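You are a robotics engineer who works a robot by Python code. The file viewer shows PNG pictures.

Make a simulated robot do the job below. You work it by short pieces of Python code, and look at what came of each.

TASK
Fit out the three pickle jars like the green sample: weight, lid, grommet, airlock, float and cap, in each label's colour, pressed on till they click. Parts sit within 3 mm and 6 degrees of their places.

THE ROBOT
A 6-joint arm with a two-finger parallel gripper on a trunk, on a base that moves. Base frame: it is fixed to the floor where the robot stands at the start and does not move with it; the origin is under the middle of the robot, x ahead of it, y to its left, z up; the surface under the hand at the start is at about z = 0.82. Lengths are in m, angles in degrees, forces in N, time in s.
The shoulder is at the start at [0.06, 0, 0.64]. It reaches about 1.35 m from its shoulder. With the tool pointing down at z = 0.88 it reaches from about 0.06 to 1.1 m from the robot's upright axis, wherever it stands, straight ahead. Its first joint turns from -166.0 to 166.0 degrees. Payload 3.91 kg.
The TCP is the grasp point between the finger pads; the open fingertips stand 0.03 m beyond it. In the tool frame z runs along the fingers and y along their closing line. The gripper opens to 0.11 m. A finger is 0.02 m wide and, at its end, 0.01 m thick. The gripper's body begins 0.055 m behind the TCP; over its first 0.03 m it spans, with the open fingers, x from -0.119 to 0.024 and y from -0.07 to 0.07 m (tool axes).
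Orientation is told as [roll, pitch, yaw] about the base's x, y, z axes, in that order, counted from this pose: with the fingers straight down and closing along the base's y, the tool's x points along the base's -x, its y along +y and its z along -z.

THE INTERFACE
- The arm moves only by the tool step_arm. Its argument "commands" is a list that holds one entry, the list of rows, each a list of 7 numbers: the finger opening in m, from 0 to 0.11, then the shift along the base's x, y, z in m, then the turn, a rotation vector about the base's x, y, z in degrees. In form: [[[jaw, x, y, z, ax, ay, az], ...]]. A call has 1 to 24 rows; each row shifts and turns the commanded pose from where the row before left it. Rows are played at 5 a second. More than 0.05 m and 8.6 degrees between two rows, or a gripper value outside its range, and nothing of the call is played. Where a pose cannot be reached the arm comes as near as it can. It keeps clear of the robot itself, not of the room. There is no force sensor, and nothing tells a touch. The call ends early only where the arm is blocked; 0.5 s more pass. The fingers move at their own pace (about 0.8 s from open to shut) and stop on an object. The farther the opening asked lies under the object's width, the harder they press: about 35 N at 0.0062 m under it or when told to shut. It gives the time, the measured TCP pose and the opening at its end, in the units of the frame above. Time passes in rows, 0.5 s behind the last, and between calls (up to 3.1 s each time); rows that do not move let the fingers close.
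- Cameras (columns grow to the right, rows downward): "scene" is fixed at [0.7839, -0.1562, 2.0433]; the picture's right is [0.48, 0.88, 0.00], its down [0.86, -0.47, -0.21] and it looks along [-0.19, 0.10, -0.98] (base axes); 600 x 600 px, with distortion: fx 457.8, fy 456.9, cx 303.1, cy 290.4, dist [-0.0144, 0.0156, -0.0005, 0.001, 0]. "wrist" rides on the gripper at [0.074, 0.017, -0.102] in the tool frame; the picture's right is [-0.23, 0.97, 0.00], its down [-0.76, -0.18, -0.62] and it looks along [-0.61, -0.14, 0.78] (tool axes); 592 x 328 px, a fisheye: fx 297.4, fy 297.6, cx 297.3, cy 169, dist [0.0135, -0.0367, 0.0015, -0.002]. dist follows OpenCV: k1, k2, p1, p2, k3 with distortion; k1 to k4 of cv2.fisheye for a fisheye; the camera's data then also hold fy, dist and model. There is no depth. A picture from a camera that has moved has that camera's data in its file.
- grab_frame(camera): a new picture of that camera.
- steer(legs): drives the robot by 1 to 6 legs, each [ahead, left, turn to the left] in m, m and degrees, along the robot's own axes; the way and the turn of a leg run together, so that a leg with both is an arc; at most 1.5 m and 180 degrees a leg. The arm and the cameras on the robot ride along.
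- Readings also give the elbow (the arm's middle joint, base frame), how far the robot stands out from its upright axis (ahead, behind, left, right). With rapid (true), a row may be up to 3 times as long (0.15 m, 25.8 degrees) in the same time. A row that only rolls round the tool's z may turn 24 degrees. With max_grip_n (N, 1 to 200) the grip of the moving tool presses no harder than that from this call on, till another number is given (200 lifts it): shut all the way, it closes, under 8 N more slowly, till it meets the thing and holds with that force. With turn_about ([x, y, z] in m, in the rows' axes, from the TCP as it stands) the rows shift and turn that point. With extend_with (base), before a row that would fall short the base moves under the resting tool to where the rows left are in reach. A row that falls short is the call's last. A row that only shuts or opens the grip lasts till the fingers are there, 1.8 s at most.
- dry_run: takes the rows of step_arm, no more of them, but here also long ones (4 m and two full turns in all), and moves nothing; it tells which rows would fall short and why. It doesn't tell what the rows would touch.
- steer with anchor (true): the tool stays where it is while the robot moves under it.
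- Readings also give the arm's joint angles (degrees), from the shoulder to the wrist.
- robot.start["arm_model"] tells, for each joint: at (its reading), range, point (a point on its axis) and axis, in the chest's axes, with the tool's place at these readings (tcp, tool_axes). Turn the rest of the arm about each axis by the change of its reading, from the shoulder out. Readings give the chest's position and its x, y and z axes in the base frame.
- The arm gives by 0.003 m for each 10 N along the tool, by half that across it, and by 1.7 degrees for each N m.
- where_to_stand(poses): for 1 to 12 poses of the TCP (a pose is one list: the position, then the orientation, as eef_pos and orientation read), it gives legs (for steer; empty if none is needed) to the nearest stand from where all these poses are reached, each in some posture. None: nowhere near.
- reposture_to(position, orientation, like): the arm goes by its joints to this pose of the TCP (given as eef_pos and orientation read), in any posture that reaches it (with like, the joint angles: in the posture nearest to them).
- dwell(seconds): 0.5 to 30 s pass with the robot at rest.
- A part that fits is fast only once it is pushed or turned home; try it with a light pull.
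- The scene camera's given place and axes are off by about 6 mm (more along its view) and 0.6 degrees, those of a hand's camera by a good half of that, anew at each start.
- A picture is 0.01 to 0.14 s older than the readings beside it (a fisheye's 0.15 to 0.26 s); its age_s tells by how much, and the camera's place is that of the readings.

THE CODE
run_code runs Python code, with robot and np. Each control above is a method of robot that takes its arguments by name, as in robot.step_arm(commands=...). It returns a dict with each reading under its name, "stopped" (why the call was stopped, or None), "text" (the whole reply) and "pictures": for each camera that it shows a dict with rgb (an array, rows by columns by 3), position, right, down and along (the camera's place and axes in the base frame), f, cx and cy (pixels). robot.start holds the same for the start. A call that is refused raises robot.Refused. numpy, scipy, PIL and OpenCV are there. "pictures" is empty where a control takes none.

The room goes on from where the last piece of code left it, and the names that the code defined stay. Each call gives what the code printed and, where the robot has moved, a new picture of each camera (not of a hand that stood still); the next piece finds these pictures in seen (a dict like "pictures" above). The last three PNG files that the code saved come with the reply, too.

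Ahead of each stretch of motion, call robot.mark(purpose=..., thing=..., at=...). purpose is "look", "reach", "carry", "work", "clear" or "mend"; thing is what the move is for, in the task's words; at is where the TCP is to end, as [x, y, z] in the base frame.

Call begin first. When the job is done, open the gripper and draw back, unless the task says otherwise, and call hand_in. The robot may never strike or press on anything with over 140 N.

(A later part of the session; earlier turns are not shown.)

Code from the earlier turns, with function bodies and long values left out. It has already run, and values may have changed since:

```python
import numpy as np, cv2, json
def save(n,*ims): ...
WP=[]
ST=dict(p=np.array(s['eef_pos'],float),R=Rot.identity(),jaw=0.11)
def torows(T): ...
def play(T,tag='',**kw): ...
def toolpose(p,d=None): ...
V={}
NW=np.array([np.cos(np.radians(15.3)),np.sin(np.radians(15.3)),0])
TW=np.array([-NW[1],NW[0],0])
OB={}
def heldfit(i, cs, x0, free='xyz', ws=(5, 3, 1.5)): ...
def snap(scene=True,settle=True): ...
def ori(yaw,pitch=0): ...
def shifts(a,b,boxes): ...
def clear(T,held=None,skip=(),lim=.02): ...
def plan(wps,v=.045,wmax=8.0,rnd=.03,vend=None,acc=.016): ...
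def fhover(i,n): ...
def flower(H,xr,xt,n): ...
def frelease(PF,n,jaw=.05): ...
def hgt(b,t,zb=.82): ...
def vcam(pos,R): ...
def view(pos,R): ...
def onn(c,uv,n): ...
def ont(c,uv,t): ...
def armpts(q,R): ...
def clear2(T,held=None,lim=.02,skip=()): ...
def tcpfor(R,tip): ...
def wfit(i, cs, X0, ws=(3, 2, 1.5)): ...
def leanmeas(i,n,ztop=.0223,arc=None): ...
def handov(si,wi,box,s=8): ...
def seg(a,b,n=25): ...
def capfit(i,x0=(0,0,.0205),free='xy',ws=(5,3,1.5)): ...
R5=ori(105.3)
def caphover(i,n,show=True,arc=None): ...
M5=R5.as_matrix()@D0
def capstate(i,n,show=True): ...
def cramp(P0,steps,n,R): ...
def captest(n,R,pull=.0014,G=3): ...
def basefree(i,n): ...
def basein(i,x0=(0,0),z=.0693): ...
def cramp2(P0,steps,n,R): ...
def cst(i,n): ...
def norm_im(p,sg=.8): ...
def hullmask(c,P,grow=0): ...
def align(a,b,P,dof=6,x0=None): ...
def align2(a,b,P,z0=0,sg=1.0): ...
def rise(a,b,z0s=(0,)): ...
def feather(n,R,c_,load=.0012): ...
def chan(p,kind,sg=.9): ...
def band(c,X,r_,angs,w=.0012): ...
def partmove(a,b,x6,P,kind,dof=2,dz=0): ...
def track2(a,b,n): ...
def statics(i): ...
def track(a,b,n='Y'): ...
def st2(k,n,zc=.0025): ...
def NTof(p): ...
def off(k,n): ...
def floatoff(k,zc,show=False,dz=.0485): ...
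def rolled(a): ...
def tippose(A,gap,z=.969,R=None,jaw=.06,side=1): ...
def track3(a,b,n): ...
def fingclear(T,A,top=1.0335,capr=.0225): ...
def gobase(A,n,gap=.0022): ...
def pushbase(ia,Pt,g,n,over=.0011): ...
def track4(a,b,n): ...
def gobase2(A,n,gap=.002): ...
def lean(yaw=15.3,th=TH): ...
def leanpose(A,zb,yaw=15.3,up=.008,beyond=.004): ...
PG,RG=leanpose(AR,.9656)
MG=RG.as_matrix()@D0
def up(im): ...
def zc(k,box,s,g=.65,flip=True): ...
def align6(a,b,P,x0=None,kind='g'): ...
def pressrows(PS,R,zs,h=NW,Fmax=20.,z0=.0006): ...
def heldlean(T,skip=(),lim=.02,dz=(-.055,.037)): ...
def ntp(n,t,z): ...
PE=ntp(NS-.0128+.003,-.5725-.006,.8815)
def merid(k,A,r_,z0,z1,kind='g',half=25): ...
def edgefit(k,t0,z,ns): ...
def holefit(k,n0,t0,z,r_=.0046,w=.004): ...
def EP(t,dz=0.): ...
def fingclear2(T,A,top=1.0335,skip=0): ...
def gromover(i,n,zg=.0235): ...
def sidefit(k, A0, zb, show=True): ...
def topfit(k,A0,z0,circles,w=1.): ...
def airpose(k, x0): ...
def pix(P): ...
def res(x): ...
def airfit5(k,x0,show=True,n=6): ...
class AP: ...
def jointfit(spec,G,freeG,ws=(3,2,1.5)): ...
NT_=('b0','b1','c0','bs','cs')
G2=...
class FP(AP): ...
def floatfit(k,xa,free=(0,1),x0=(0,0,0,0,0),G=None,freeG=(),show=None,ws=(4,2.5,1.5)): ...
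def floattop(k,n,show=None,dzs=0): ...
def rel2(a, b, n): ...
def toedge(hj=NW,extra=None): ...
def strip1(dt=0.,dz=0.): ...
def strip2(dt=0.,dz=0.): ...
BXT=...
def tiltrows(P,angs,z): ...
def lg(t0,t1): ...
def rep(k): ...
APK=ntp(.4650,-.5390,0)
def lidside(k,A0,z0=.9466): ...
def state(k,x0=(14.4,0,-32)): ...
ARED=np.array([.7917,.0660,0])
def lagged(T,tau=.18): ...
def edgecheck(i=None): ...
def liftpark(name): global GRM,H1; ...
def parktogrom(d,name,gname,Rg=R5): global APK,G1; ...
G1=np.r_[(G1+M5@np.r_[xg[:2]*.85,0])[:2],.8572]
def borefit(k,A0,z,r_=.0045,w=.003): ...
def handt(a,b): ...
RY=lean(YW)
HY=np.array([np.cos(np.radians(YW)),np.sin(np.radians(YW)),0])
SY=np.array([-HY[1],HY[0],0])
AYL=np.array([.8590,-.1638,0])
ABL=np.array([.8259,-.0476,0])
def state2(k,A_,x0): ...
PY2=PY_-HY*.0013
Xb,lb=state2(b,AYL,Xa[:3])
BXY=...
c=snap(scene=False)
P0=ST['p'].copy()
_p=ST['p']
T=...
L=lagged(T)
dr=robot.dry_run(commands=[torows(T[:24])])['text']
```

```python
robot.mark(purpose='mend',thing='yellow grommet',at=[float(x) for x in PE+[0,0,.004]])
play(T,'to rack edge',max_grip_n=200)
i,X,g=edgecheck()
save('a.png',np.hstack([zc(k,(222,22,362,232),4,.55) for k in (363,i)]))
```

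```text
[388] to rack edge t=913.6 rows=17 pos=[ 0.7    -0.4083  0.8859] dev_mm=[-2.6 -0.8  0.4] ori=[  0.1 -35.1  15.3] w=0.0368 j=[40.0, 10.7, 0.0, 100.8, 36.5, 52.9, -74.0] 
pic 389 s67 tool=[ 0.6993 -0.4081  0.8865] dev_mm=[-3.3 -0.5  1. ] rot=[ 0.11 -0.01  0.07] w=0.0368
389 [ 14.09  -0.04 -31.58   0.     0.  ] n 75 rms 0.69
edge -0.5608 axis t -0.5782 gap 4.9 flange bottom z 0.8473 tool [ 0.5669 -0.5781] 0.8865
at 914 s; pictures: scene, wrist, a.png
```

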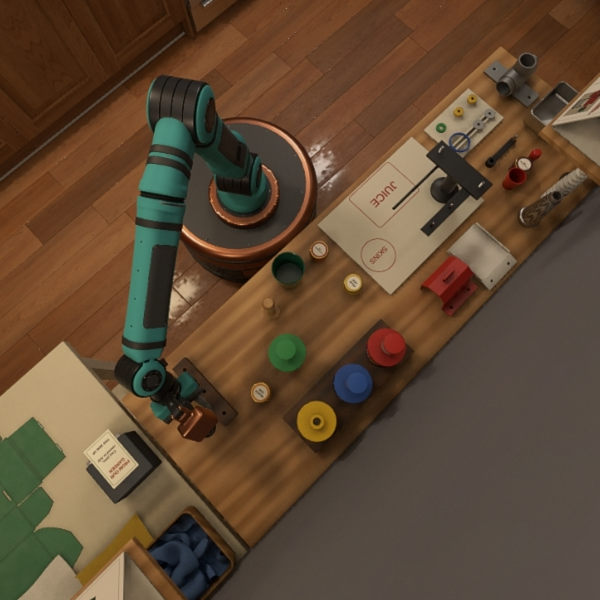

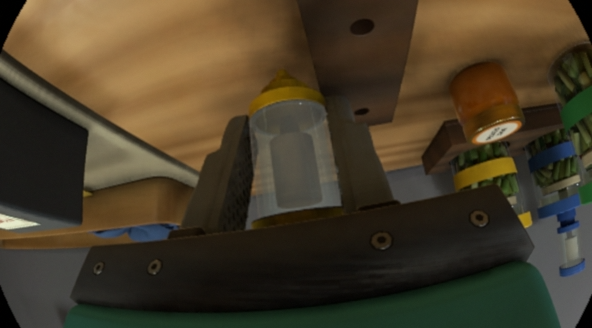

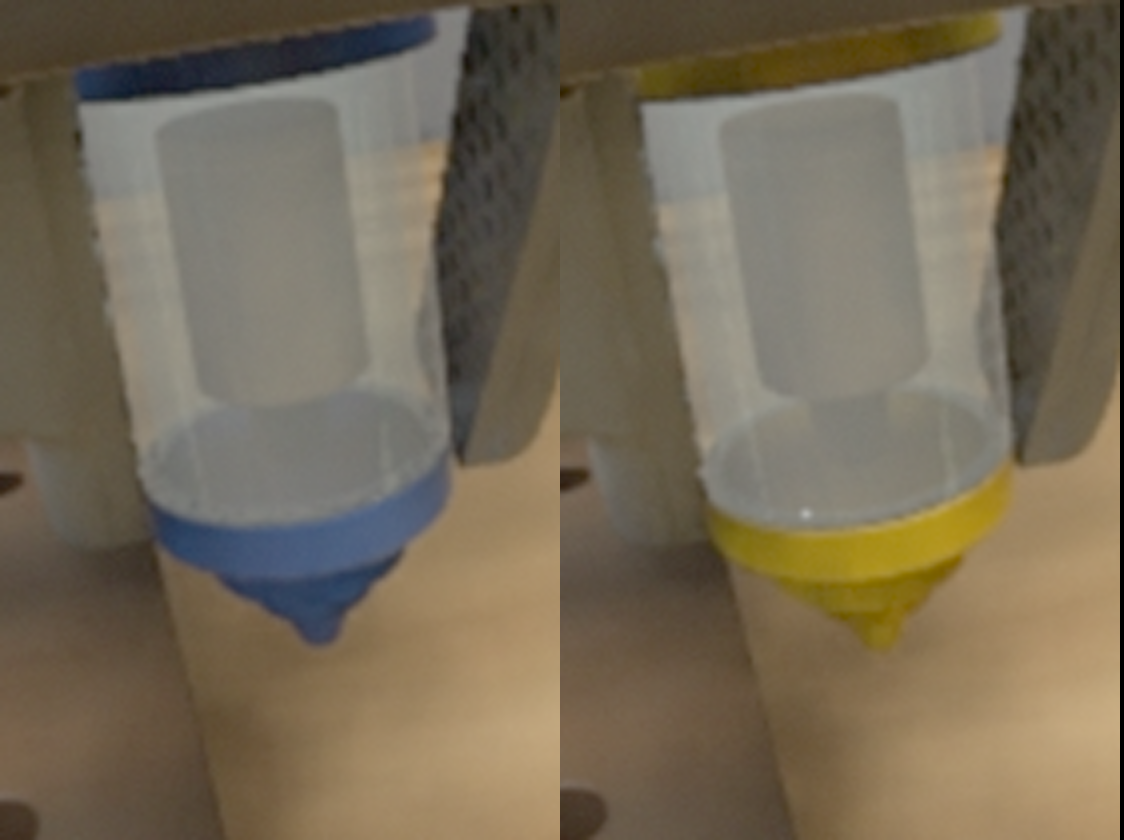

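```python
robot.mark(purpose='mend',thing='yellow grommet',at=[float(x) for x in EP(-.5676,.0072)])
strip1(dt=-.0003,dz=-.0002)
j=len(WP)-1
for k in (j-1,j):jointfit([(k,[14,0,-31.4,0,0],[0,1,2],NT_)],G2,[])
```

```text
[389] lean, draw up t=916.3 rows=10 pos=[ 0.6958 -0.403   0.8833] dev_mm=[-3.2 -5.8 -1.6] ori=[ -1.4 -35.   15.6] w=0.0365 j=[39.4, 9.7, 0.0, 102.3, 36.1, 50.7, -73.7] 
pic 390 s67 tool=[ 0.6964 -0.4021  0.8837] dev_mm=[-2.7 -4.9 -1.2] rot=[-1.06 -0.28 -0.52] w=0.0365
[390] draw up t=917.4 rows=4 pos=[ 0.6949 -0.4023  0.885 ] dev_mm=[-3.5 -4.9 -3.3] ori=[ -1.4 -34.4  15.7] w=0.0365 j=[39.4, 9.6, 0.0, 102.0, 35.1, 51.3, -73.0] 
pic 391 s67 tool=[ 0.6946 -0.4022  0.8858] dev_mm=[-3.8 -4.8 -2.5] rot=[-1.25  0.3  -0.39] w=0.0365
390 [ 14.41   0.75 -31.6    0.     0.  ] n 71 rms 0.61
391 [ 13.96   0.74 -31.38   0.     0.  ] n 74 rms 0.55
at 917 s; pictures: scene, wrist, a.png
```

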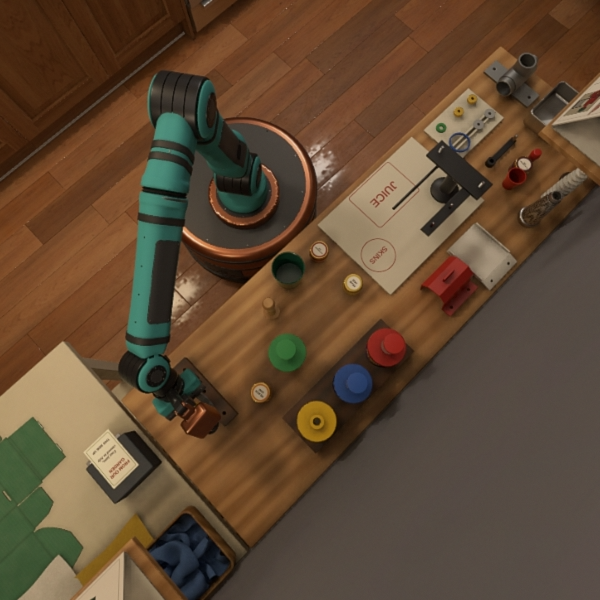

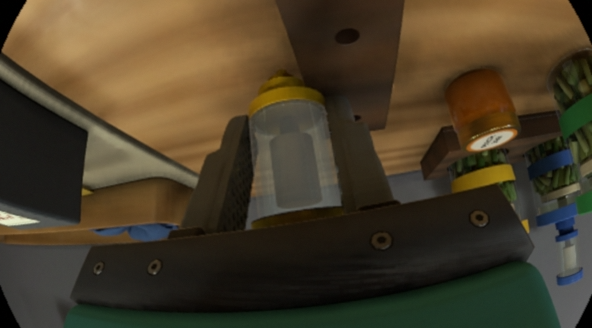

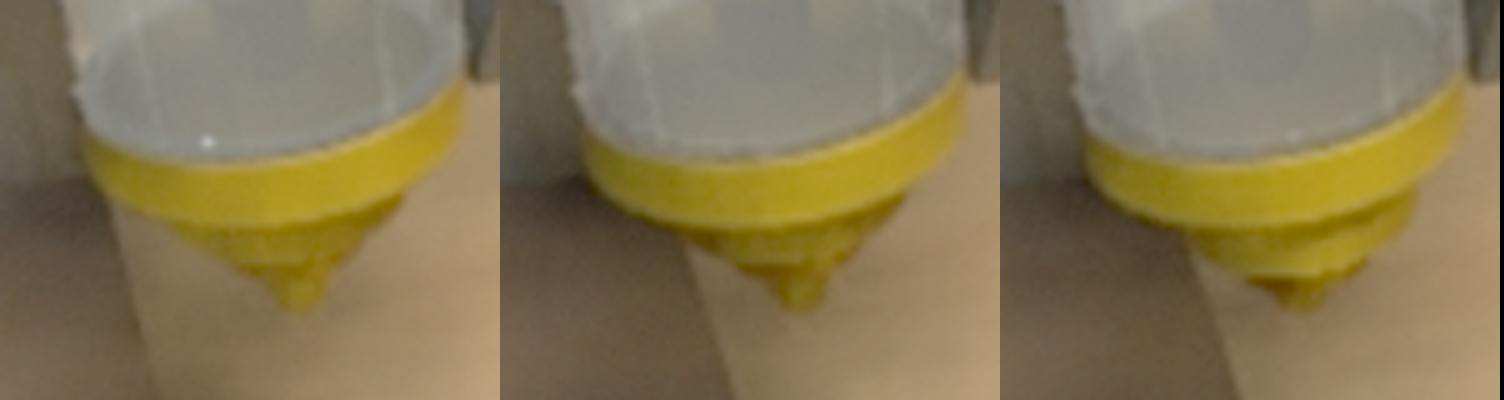

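```python
robot.mark(purpose='mend',thing='yellow grommet',at=[float(x) for x in EP(-.5758,-.0007)])
i=strip2(dt=-.0003,dz=-.0002)
```

```text
[391] ease, lower t=919.6 rows=9 pos=[ 0.698  -0.4064  0.8805] dev_mm=[-4.  -1.5 -0.1] ori=[  0.1 -34.9  15.3] w=0.0365 j=[39.9, 10.7, 0.0, 101.2, 36.4, 52.4, -74.1] 
pic 392 s67 tool=[ 0.6984 -0.4064  0.8813] dev_mm=[-3.6 -1.5  0.7] rot=[0.03 0.2  0.03] w=0.0365
at 920 s; pictures: scene, wrist, a.png
```

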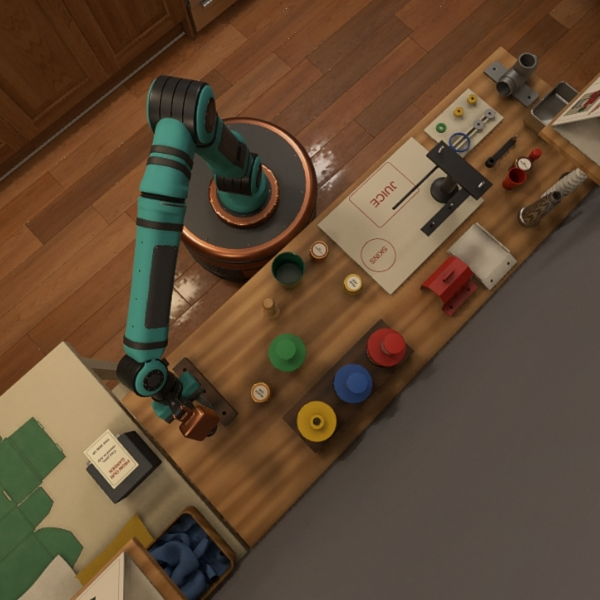

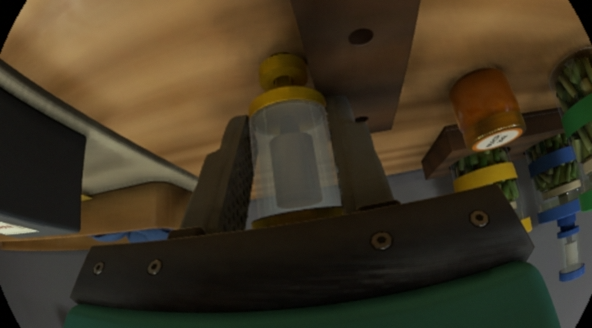

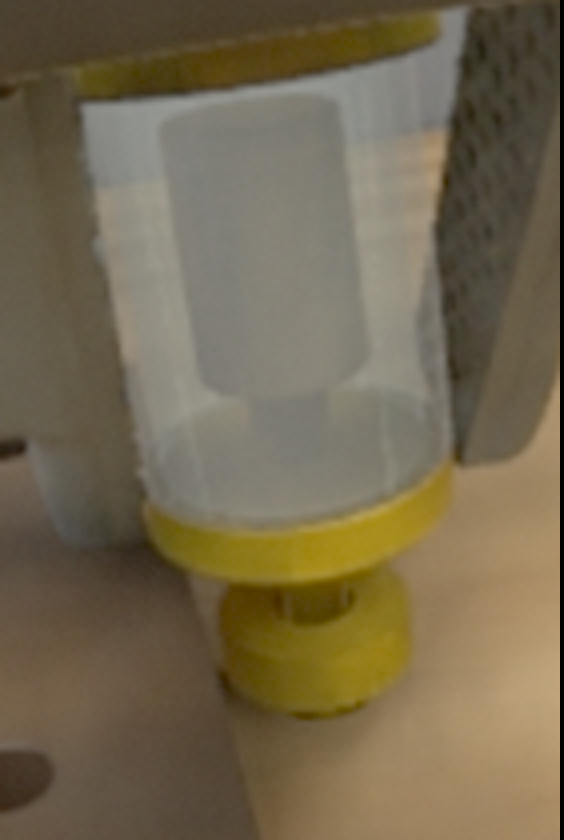

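```python
d=liftpark('yellow airlock')
```

```text
392 [ 14.31   0.31 -31.57   0.     0.  ] n 74 rms 0.53
[392] lift out, over hole t=922.9 rows=12 pos=[ 0.5768 -0.4014  0.9067] dev_mm=[-4.2 -1.9 -0.3] ori=[  0.  -34.9  15.3] w=0.0365 j=[47.0, 1.6, 0.0, 109.5, 37.2, 57.1, -79.9] 
pic 393 s67 tool=[ 0.5775 -0.4013  0.9078] dev_mm=[-3.5 -1.9  0.8] rot=[0.04 0.15 0.05] w=0.0365
393 [ 13.93   0.22 -31.51   0.     0.  ] n 80 rms 0.59
hole [ 0.6294  0.4665 -0.5394] hole - stem (n,t) [ 1.44 -0.11] GRM [ 0.7116 -0.4025  0.8336]
at 923 s; pictures: scene, wrist, a.png
```

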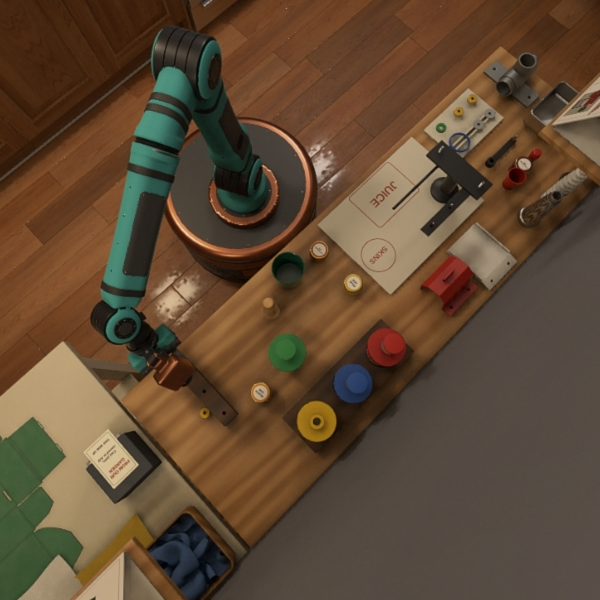

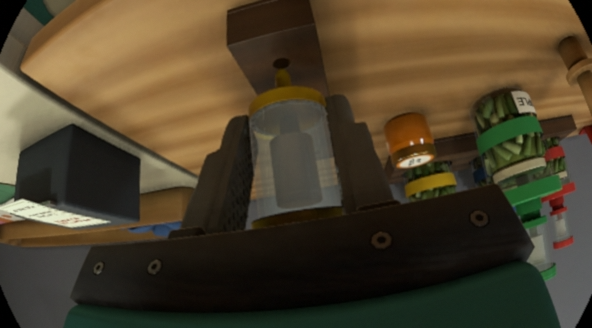

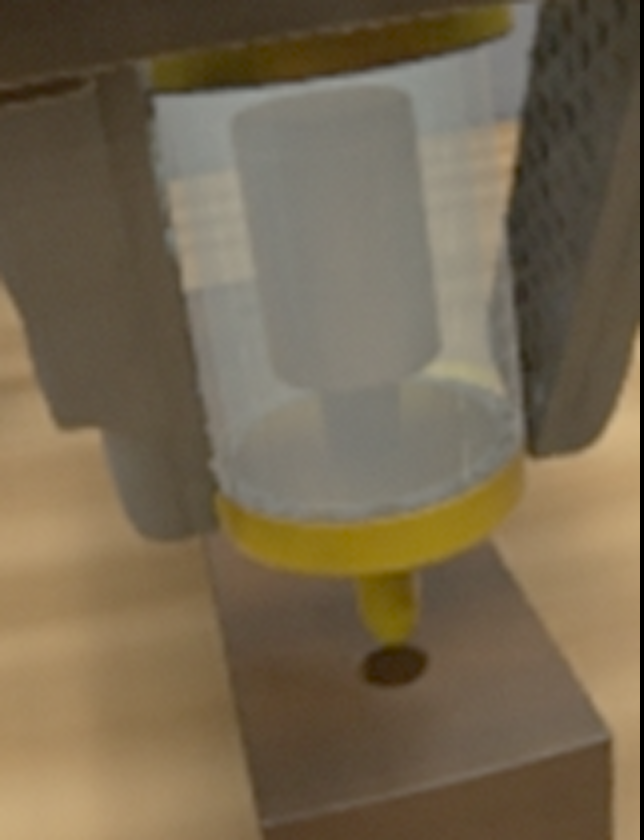

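```python
xg=parktogrom(np.array([.0011,-.0001]),'yellow airlock','yellow grommet')
```

```text
[393] into rack t=924.9 rows=6 pos=[ 0.5776 -0.4019  0.8787] dev_mm=[-4.1 -2.6 -0.2] ori=[  0.2 -34.9  15.4] w=0.0365 j=[47.0, 2.4, 0.0, 111.7, 38.4, 54.7, -82.0] 
[393] to grommet t=930.0 rows=21 pos=[ 0.7119 -0.4013  0.886 ] dev_mm=[-3.3 -1.   0.8] ori=[  0.2  -0.2 105.5] w=0.0366 j=[31.7, 17.3, 0.0, 87.7, 0.0, 74.8, -137.2] 
pic 394 s68 tool=[ 0.7113 -0.4014  0.8865] dev_mm=[-3.9 -1.1  1.3] rot=[0.06 0.19 0.19] w=0.0366
pred [ 0.0012 -0.0001  0.0529] fit [0.001  0.0004 0.0529] 0.3726948365162017 world [ 0.711  -0.4024  0.8336]
at 930 s; pictures: scene, wrist, a.png
```

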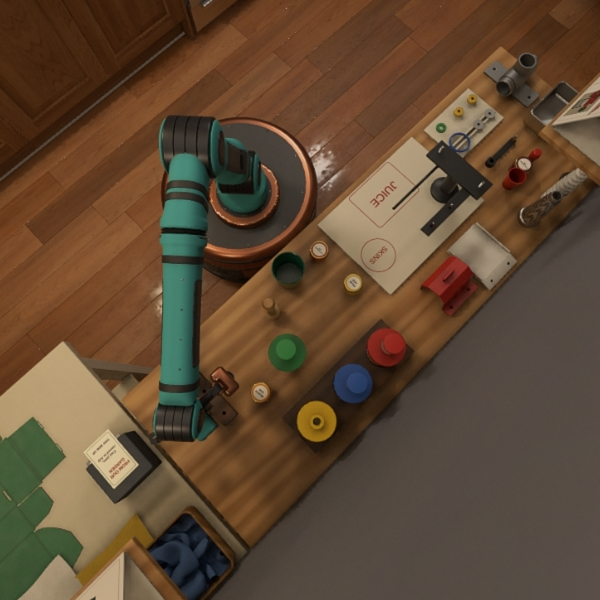

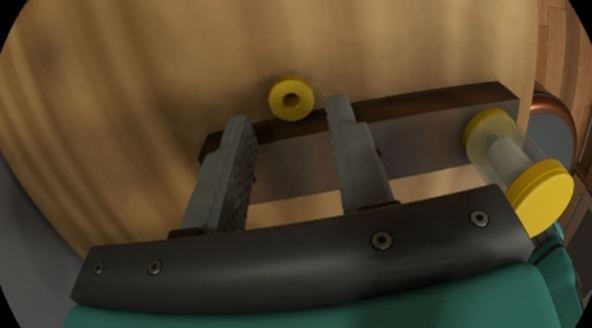

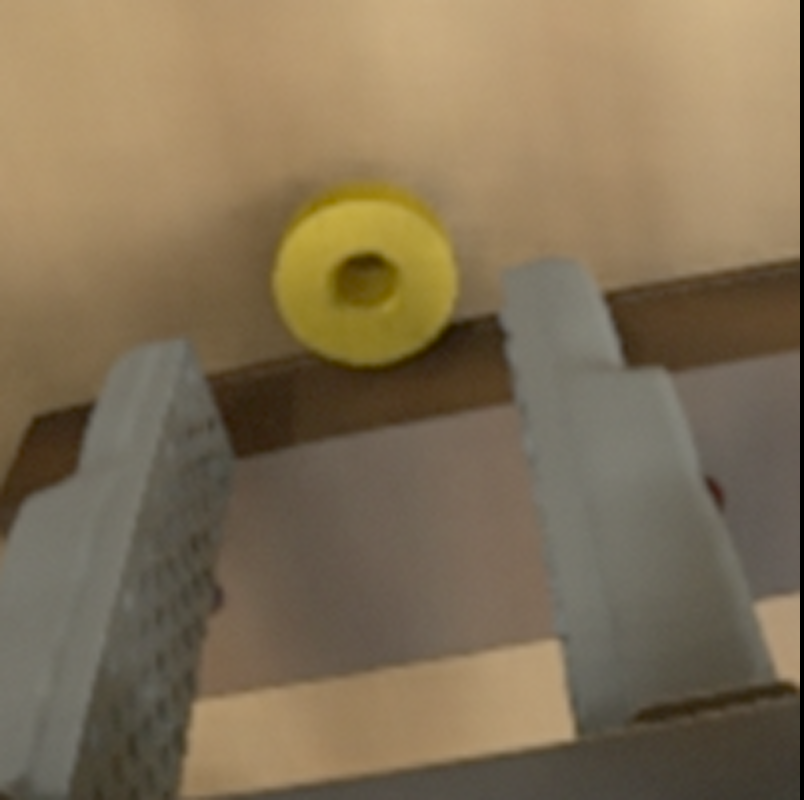

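```python
G1=np.r_[(G1+M5@np.r_[xg[:2]*.85,0])[:2],.8570]
robot.mark(purpose='mend',thing='yellow grommet',at=[float(x) for x in G1])
play([(G1+[0,0,q],R5,.036) for q in (.018,.007,.001,0.)]+[(G1,R5,0.)],'grip grommet',max_grip_n=200)
i=snap(scene=False,settle=False)
x,E,q2=heldfit(i,[(0,V['rg'],np.r_[-50:51:5.,130:231:5.],None),(0,V['rgh'],'all',None)],(0,0,.0235),free='xy',ws=(5,3,1.5));print(x,q2)
V['LY.x'],V['LY.y']=.8590,-.1638
GH_=np.r_[(np.array([.8590+.0042,-.1638+.0014,0])-M5@np.r_[x[:2],0])[:2],1.001]
T=plan([(G1+[0,0,.07],R5,0.),(G1+[.05,.03,.20],R5,0.),(np.r_[GH_[:2]-NW[:2]*.02-TW[:2]*.04,1.085],R5,0.),(GH_+[0,0,.05],R5,0.),(GH_,R5,0.)],v=.045,acc=.012,rnd=.04,vend=.004)
print(len(T),clear(T,lim=.03));print(clear(lagged(T),lim=.03))
print('at seat',clear([(np.r_[GH_[:2],.9885],R5,.022)],lim=.04))
print(robot.dry_run(commands=[torows(T[:24])])['text'][:300])
```

```text
[394] grip grommet t=931.9 rows=5 pos=[ 0.7112 -0.4032  0.857 ] dev_mm=[-3.8 -2.   0. ] ori=[  0.2  -0.3 105.5] w=0.0236 j=[31.8, 18.0, 0.0, 89.8, 0.0, 72.2, -137.2] 
pic 395 s68 tool=[ 0.7104 -0.403   0.8574] dev_mm=[-4.6 -1.8  0.4] rot=[0.1  0.26 0.18] w=0.0236
[0.0002 0.0002 0.0235] 0.7161475259827297
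16 {('fingers', 'rack3'): (0.0121, 0), ('fingers', 'rack4'): (-0.0002, 0), ('fingers', 'rack5'): (0.0002, 0), ('fingers', 'rack6'): (0.0133, 0), ('fingers', 'jYc'): (0.004, 15), ('bracket', 'aBj'): (0.023, 15), ('fingers', 'jY'): (0.023, 15)}
{('fingers', 'rack3'): (0.0093, 0), ('fingers', 'rack4'): (-0.0002, 0), ('fingers', 'rack5'): (0.0002, 1), ('fingers', 'rack6'): (0.0109, 0), ('fingers', 'jYc'): (0.0042, 18), ('bracket', 'aBj'): (0.0232, 18), ('fingers', 'jY'): (0.0232, 18)}
at seat {('bracket', 'aBj'): (0.0105, 0), ('fingers', 'jY'): (0.0105, 0), ('fingers', 'jYc'): (-0.0085, 0)}
every row is in reach
at 932 s; pictures: scene, wrist
```

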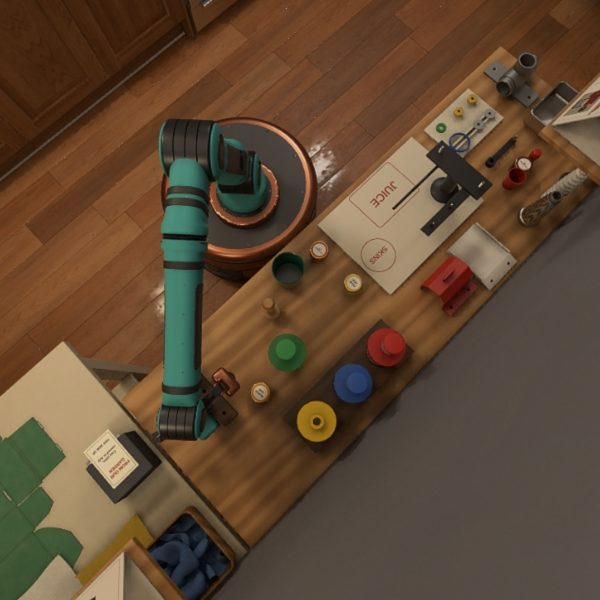

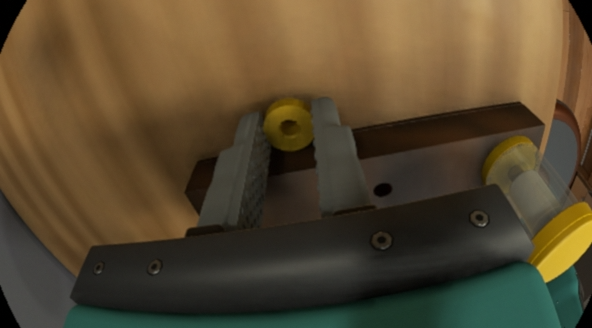

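```python
robot.mark(purpose='mend',thing='yellow grommet',at=[float(x) for x in GH_])
play(T,'carry grommet')
i=snap(scene=False)
rel,x,E=gromover(i,'Y')
save('a.png',np.hstack([zc(k,(220,30,360,180),5,.8,False) for k in (370,i)]))
```

```text
[395] carry grommet t=935.5 rows=16 pos=[ 0.8609 -0.1638  1.0014] dev_mm=[-2.4 -1.7  0.4] ori=[  0.2  -0.2 105.5] w=0.0236 j=[11.6, 21.9, 0.0, 68.9, 0.0, 89.1, -117.1] 
pic 396 s68 tool=[ 0.8603 -0.1639  1.0017] dev_mm=[-3.1 -1.8  0.7] rot=[0.09 0.22 0.16] w=0.0236
lid [ 0.8594 -0.1646  0.9465] [0.0006 0.0008 0.0552] 0.35 grommet [0.0002 0.0004 0.0235] 0.33 lid-grommet [ 0.39  0.45 31.73]
at 936 s; pictures: scene, wrist, a.png
```

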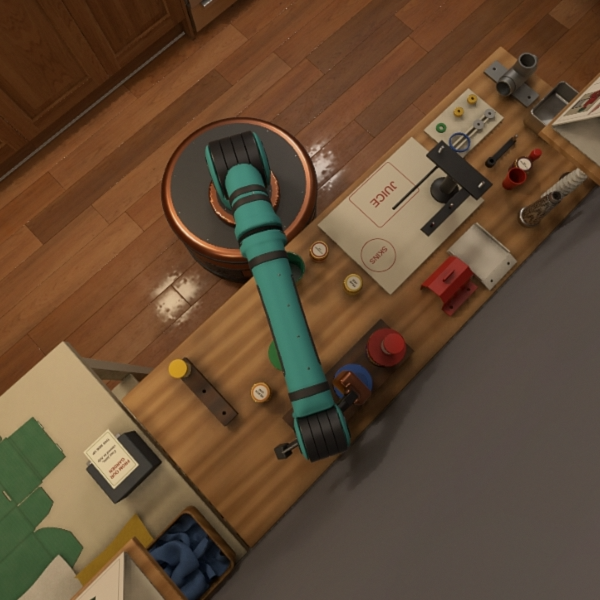

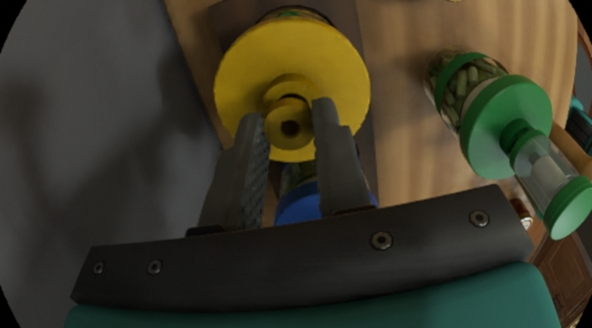

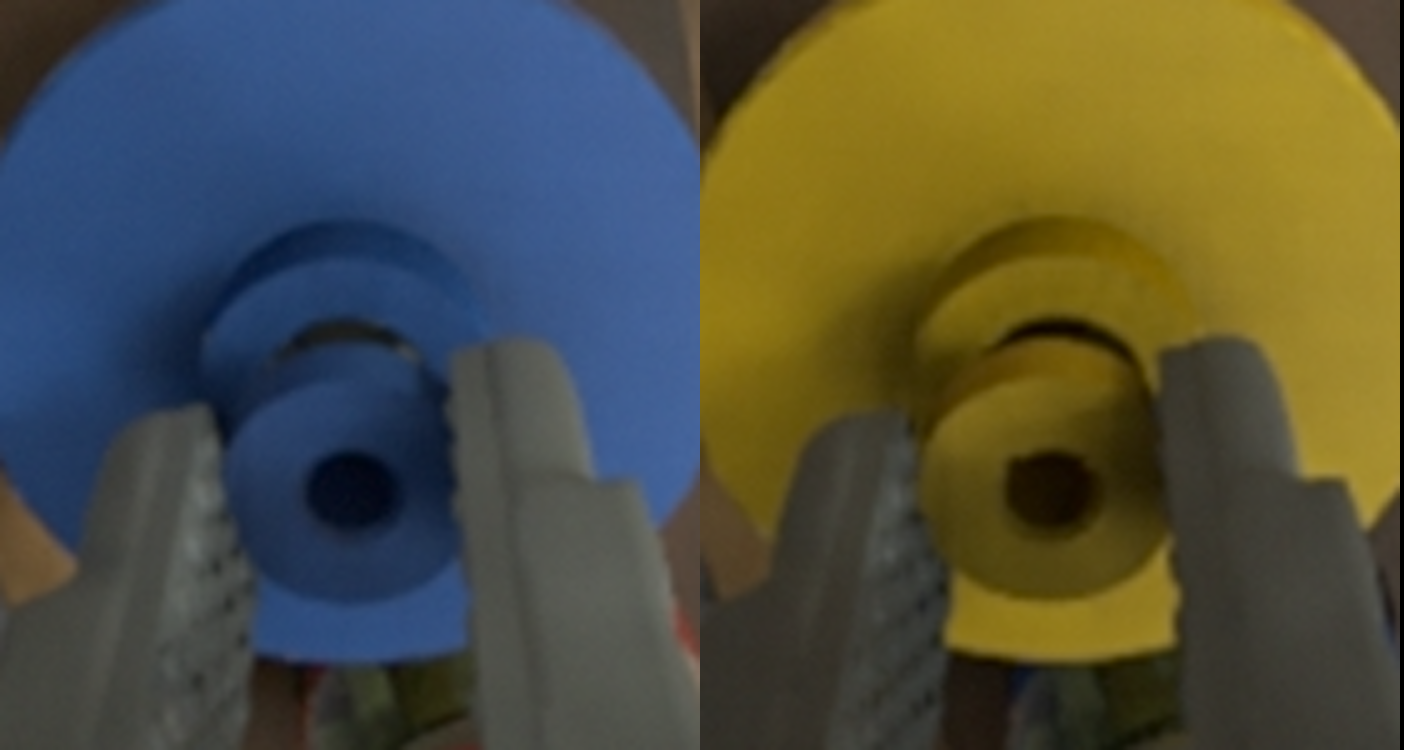

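```python
GL=np.r_[(GH_+M5@np.array([.0001,.0004,0]))[:2],0]
robot.mark(purpose='work',thing='yellow grommet',at=[float(GL[0]),float(GL[1]),.9893])
r=play([(GL+[0,0,z],R5,0.) for z in (.998,.995,.992,.990,.9886)],'on catch')
a=snap(scene=False,settle=False);ra=gromover(a,'Y')
assert ra[0][2]<.0465
play([(GL+[0,0,z],R5,0.) for z in (.9869,.9852,.9834,.9816)],'press')
b=snap(scene=False,settle=False);rb_=gromover(b,'Y')
play([(GL+[0,0,z],R5,0.) for z in (.9854,.9886,.9908)],'light pull')
c=snap(scene=False);rc_=gromover(c,'Y');rise(b,c);shifts(b,c,{n:BXT[n] for n in('lidL','lidT','jar')})
save('a.png',np.hstack([zc(k,(200,0,400,210),2.5,.7,False) for k in (a,b,c)]))
```

```text
[396] on catch t=937.6 rows=5 pos=[ 0.8583 -0.1641  0.9902] dev_mm=[-4.7 -1.8  1.6] ori=[  0.2  -0.3 105.3] w=0.0236 j=[11.6, 21.8, 0.0, 70.3, 0.2, 87.9, -117.0] 
pic 397 s68 tool=[ 0.8585 -0.1638  0.9904] dev_mm=[-4.4 -1.5  1.8] rot=[0.21 0.26 0.02] w=0.0236
lid [ 0.8584 -0.1643  0.9461] [0.0007 0.0002 0.0443] 0.38 grommet [0.0002 0.     0.0235] 0.44 lid-grommet [ 0.52  0.14 20.78]
[397] press t=938.6 rows=4 pos=[ 0.8606 -0.1638  0.991 ] dev_mm=[-2.4 -1.5  9.4] ori=[  0.   -0.7 105.2] w=0.0236 j=[11.7, 21.8, 0.0, 70.4, 0.6, 87.8, -117.1] 
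pic 398 s68 tool=[ 0.8602 -0.1638  0.9903] dev_mm=[-2.7 -1.5  8.7] rot=[ 0.56  0.14 -0.03] w=0.0236
lid [ 0.8601 -0.1641  0.9472] [0.0007 0.0003 0.0431] 0.39 grommet [0.0001 0.0002 0.0235] 0.48 lid-grommet [ 0.62  0.01 19.59]
[398] light pull t=939.5 rows=3 pos=[ 0.8596 -0.1633  0.9892] dev_mm=[-3.4 -1.  -1.6] ori=[  0.3  -0.5 105.5] w=0.0236 j=[11.7, 21.8, 0.0, 70.3, 0.5, 88.1, -117.2] 
pic 399 s68 tool=[ 0.8593 -0.163   0.9902] dev_mm=[-3.7 -0.7 -0.6] rot=[0.45 0.41 0.08] w=0.0236
lid [ 0.8588 -0.1634  0.947 ] [0.0007 0.0003 0.0432] 0.38 grommet [0.0001 0.0001 0.0235] 0.42 lid-grommet [ 0.54  0.23 19.72]
398 399 cmd 9.2 pose -0.01 moved [0.38 0.05 0.26] rot [-0.11  0.11  0.08] 0.16
398 399 [('lidL', array([ 0.05, -0.08])), ('lidT', array([ 0.17, -0.11])), ('jar', array([-0.09,  0.11]))]
at 940 s; pictures: scene, wrist, a.png
```

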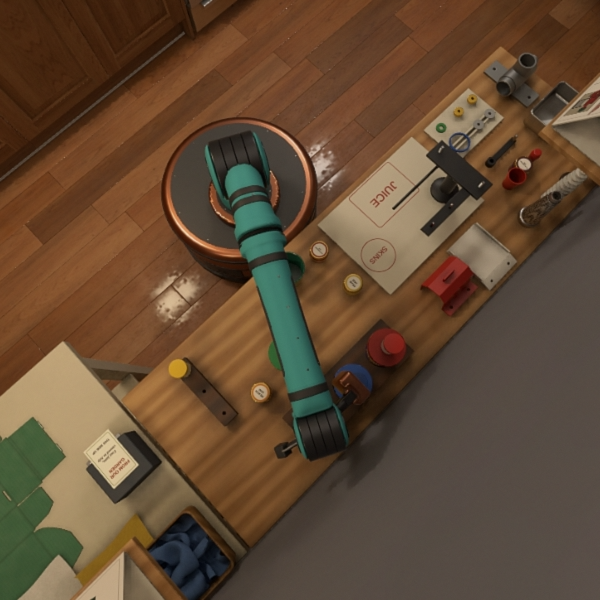

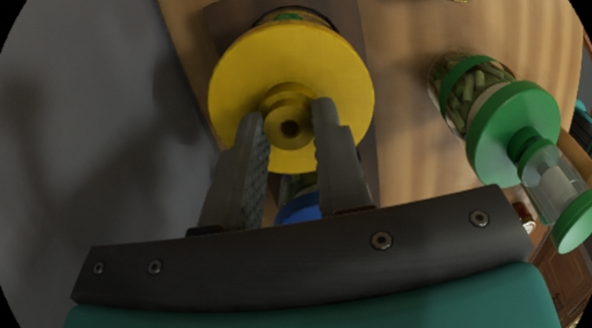

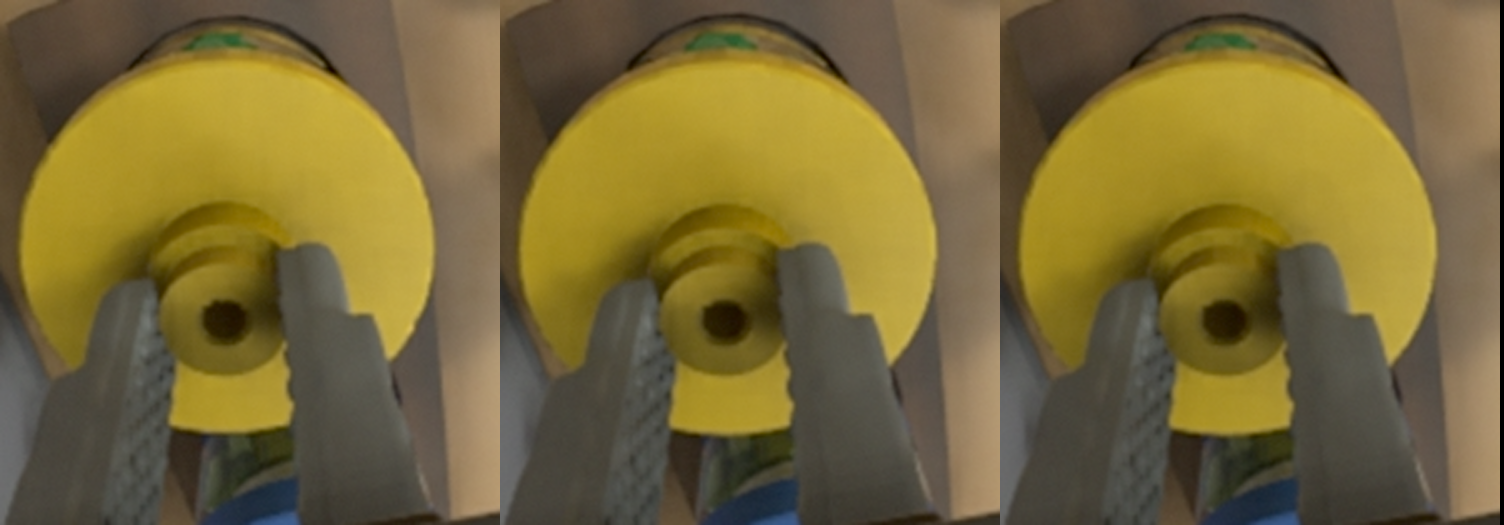

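```python
Q=GL+[0,0,.9888]
PKc,_=leanpose(APK+np.array([.0033,.0014,0]),.848);zt=MG[:,2]
robot.mark(purpose='mend',thing='yellow airlock',at=[float(x) for x in PKc])
play([(Q,R5,0.),(Q,R5,.034),(Q+[0,0,.004],R5,.036)],'let go')
i=snap(scene=False);rel,x,E=gromover(i,'Y',zg=.0235+.004)
T=plan([(Q+[0,0,.07],R5,.04),(np.r_[Q[:2]-NW[:2]*.08-TW[:2]*.08,1.10],ori(88,-5),.05),(PKc+TW*.02+[0,0,.19],ori(33,-29),.058),(PKc-zt*.075+[0,0,.02],RG,.058),(PKc-zt*.045,RG,.058),(PKc-zt*.011,RG,.058)],v=.045,acc=.012,rnd=.04,vend=.005)
print(len(T),clear(T,lim=.03),clear(lagged(T),lim=.03),fingclear2(T,APK,top=.9135),sep='\n')
print(robot.dry_run(commands=[torows(T[:24])])['text'][:300])
```

```text
[399] let go t=941.3 rows=3 pos=[ 0.8589 -0.1643  0.9931] dev_mm=[-4.1 -2.   0.3] ori=[  0.2   0.3 105.4] w=0.0385 j=[11.5, 21.7, 0.0, 70.1, -0.3, 88.0, -116.9] 
pic 400 s68 tool=[ 0.8592 -0.1643  0.9937] dev_mm=[-3.7 -2.   0.9] rot=[-0.3   0.18  0.09] w=0.037
lid [ 0.8586 -0.1646  0.947 ] [-0.0001  0.0005  0.0467] 0.37 grommet [-0.0005  0.0005  0.0275] 0.3 lid-grommet [ 0.4  -0.01 19.21]
20
{('bracket', 'aBj'): (0.0265, 0), ('fingers', 'jY'): (0.0265, 0), ('fingers', 'jYc'): (0.0075, 0), ('fingers', 'aRp'): (0.006, 17), ('fingers', 'rack0'): (0.0111, 19), ('fingers', 'rack1'): (0.014, 19), ('fingers', 'rack2'): (0.029, 19)}
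{('bracket', 'aBj'): (0.0204, 0), ('fingers', 'jY'): (0.0204, 0), ('fingers', 'jYc'): (0.0014, 0), ('fingers', 'aRp'): (0.0059, 18), ('fingers', 'rack0'): (0.0113, 22), ('fingers', 'rack1'): (0.0142, 22), ('fingers', 'rack2'): (0.0292, 22)}
[9.2 8.3]
every row is in reach
at 942 s; pictures: scene, wrist
```

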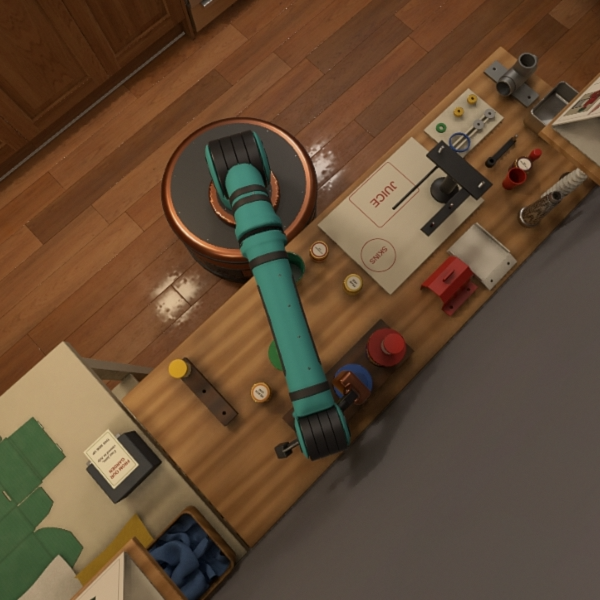

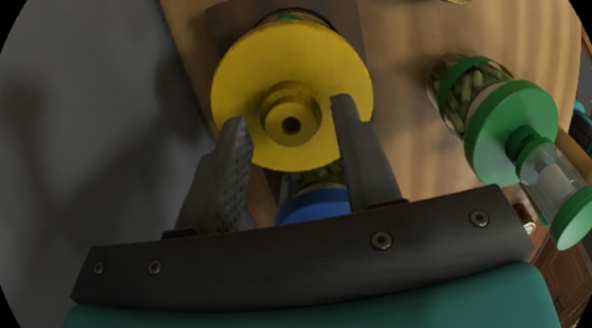

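```python
AYL=np.array([.8588,-.1642,0])
play(T,'to airlock')
i=snap(scene=False)
X=jointfit([(i,[20.3,0,-41.3,0,0],[0,1,2],NT_)],G2,[])[1][0]
save('a.png',zc(i,(200,0,400,230),3,.6))
```

```text
[400] to airlock t=946.3 rows=20 pos=[ 0.5701 -0.4021  0.8892] dev_mm=[-5.5 -1.3  0.2] ori=[ -0.1 -34.7  15.4] w=0.0575 j=[47.4, 1.6, 0.0, 111.4, 37.9, 55.6, -81.6] 
pic 401 s68 tool=[ 0.5712 -0.4012  0.8897] dev_mm=[-4.4 -0.4  0.7] rot=[-0.15  0.26  0.  ] w=0.0575
401 [ 20.59  -1.6  -41.68   0.     0.  ] n 122 rms 0.54
at 947 s; pictures: scene, wrist, a.png
```

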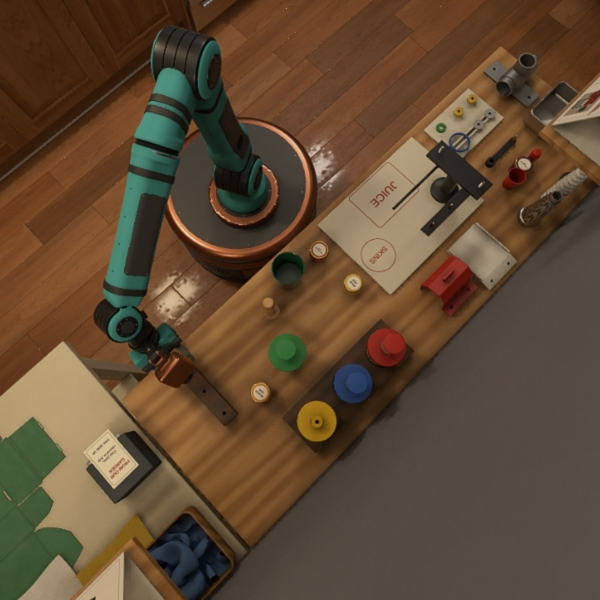

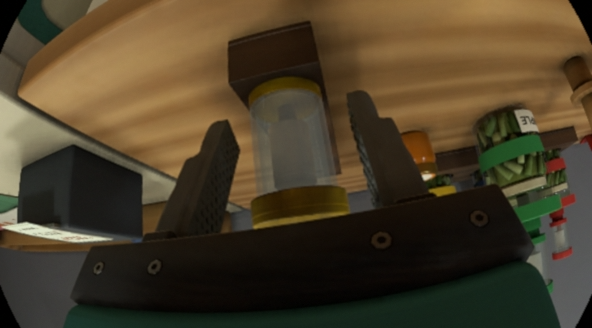

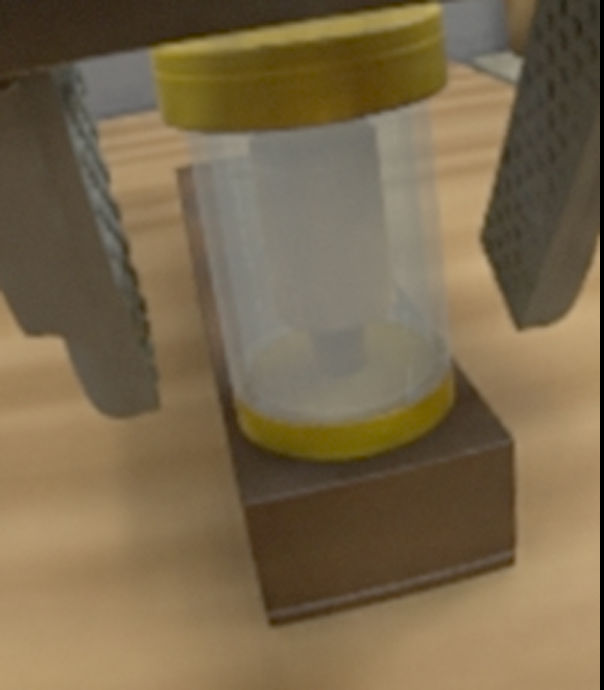

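```python
PKc=PKc-TW*.0013+NW*.0004-[0,0,.0003]
robot.mark(purpose='mend',thing='yellow airlock',at=[float(x) for x in PKc])
play([(PKc-zt*.005,RG,.052),(PKc,RG,.046),(PKc,RG,0.)],'lean grip',max_grip_n=200)
i=snap(scene=False,settle=False)
X=jointfit([(i,[14,0,-32,0,0],[0,1,2],NT_)],G2,[])[1][0]
HV=np.r_[PY2[:2]+[.0001,-.0003],1.0255]
T=[(PKc+[0,0,q],RG,0.) for q in (.003,.009,.018)]
_p=ST['p'];ST['p']=T[-1][0].copy()
T+=plan([(PKc+[0,0,.09],RG,0.),(PKc+TW*.03+NW*.10+[0,0,.19],lean(20),0.),(HV-TW*.04-HY*.05+[0,0,.07],RY,0.),(HV-HY*.004+[0,0,.035],RY,0.),(HV,RY,0.)],v=.045,acc=.012,rnd=.05,vend=.004);ST['p']=_p
OB.pop('aRp',None)
L=lagged(T);print(len(T),clear(T,lim=.03),clear(L,lim=.03),heldlean(T,lim=.03),heldlean(L,lim=.03),sep='\n')
print(robot.dry_run(commands=[torows(T[:24])])['text'][:300])
```

```text
[401] lean grip t=948.0 rows=3 pos=[ 0.5784 -0.4014  0.8793] dev_mm=[-4.  -1.1 -0.4] ori=[  0.  -34.7  15.2] w=0.0364 j=[47.0, 2.4, 0.0, 111.5, 38.2, 54.8, -81.8] 
pic 402 s68 tool=[ 0.5776 -0.4013  0.8803] dev_mm=[-4.8 -0.9  0.6] rot=[-0.08  0.29 -0.03] w=0.0364
402 [ 13.77  -0.08 -32.23   0.     0.  ] n 83 rms 0.57
19
{('fingers', 'rack0'): (0.0044, 0), ('fingers', 'rack1'): (0.0044, 0), ('fingers', 'rack2'): (0.0146, 0), ('fingers', 'jYc'): (0.0282, 18)}
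{('fingers', 'rack0'): (0.0028, 0), ('fingers', 'rack1'): (0.0028, 0), ('fingers', 'rack2'): (0.0132, 0), ('fingers', 'jYc'): (0.0284, 21)}
{'rack0': (-0.0113, 0), 'rack1': (-0.0189, 0), 'rack2': (0.0027, 0), 'rack3': (0.0264, 0), 'jYc': (0.0035, 18), 'jY': (0.0225, 18)}
{'rack0': (-0.0129, 0), 'rack1': (-0.0189, 0), 'rack2': (0.0011, 0), 'rack3': (0.0263, 0), 'jYc': (0.0037, 21), 'jY': (0.0227, 21)}
every row is in reach
at 948 s; pictures: scene, wrist
```

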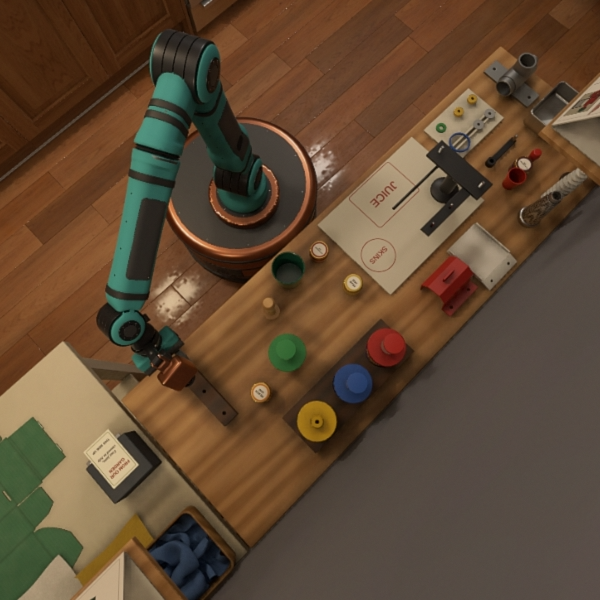

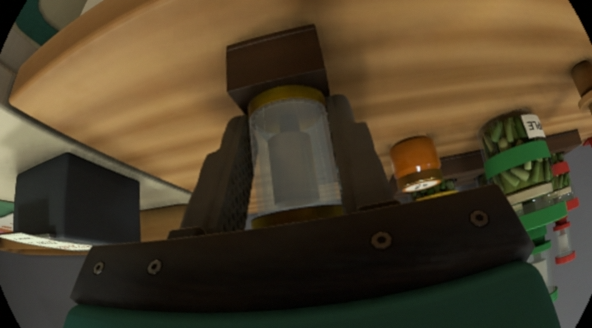

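```python
robot.mark(purpose='mend',thing='yellow airlock',at=[float(x) for x in HV])
play(T,'carry aY')
i=snap(scene=False)
Xa,la=state2(i,AYL,(14,0,-31.6));jointfit([(i,list(Xa),[0,1,2,3,4],NT_)],G2,[])
t,R=toolpose(WP[i]);s,Xb=borefit(i,AYL,t[2]+la[2]*1e-3+.0196);print('bore',round(s,3),np.round(np.array([(Xb-t)@HY,(Xb-t)@SY])*1e3,2))
for k in (386,388):jointfit([(k,[14,0,-31.5,0,0],[0,1,2,3,4],NT_)],G2,[])
save('a.png',np.hstack([zc(k,(245,20,325,105),7,.8) for k in (345,377,i)]))
```

```text
[402] carry aY t=952.3 rows=19 pos=[ 0.8461 -0.17    1.0272] dev_mm=[-4.3 -0.7  1.7] ori=[  0.  -34.6  28. ] w=0.0365 j=[18.3, 11.7, 0.0, 84.4, 28.0, 61.1, -55.1] 
pic 403 s68 tool=[ 0.8457 -0.1702  1.027 ] dev_mm=[-4.7 -0.9  1.5] rot=[-0.19  0.35 -0.02] w=0.0365
403 [ 14.48  -0.09 -32.32   0.     0.  ] n 78 rms 0.29
   lid [ 0.8577 -0.1635  0.9469] [ 13.71   0.24 -80.06] 0.12 base over lid 47.74 dh 0.77 ds -0.33 load 4.5
403 [ 15.08  -0.17 -33.22   1.56   0.15] n 77 rms 0.24
bore 0.331 [14.89  0.57]
386 [  9.48   0.64 -26.54  -7.18  -0.67] n 71 rms 0.57
388 [  9.55   0.31 -26.31  -7.65  -0.67] n 72 rms 0.53
at 953 s; pictures: scene, wrist, a.png
```

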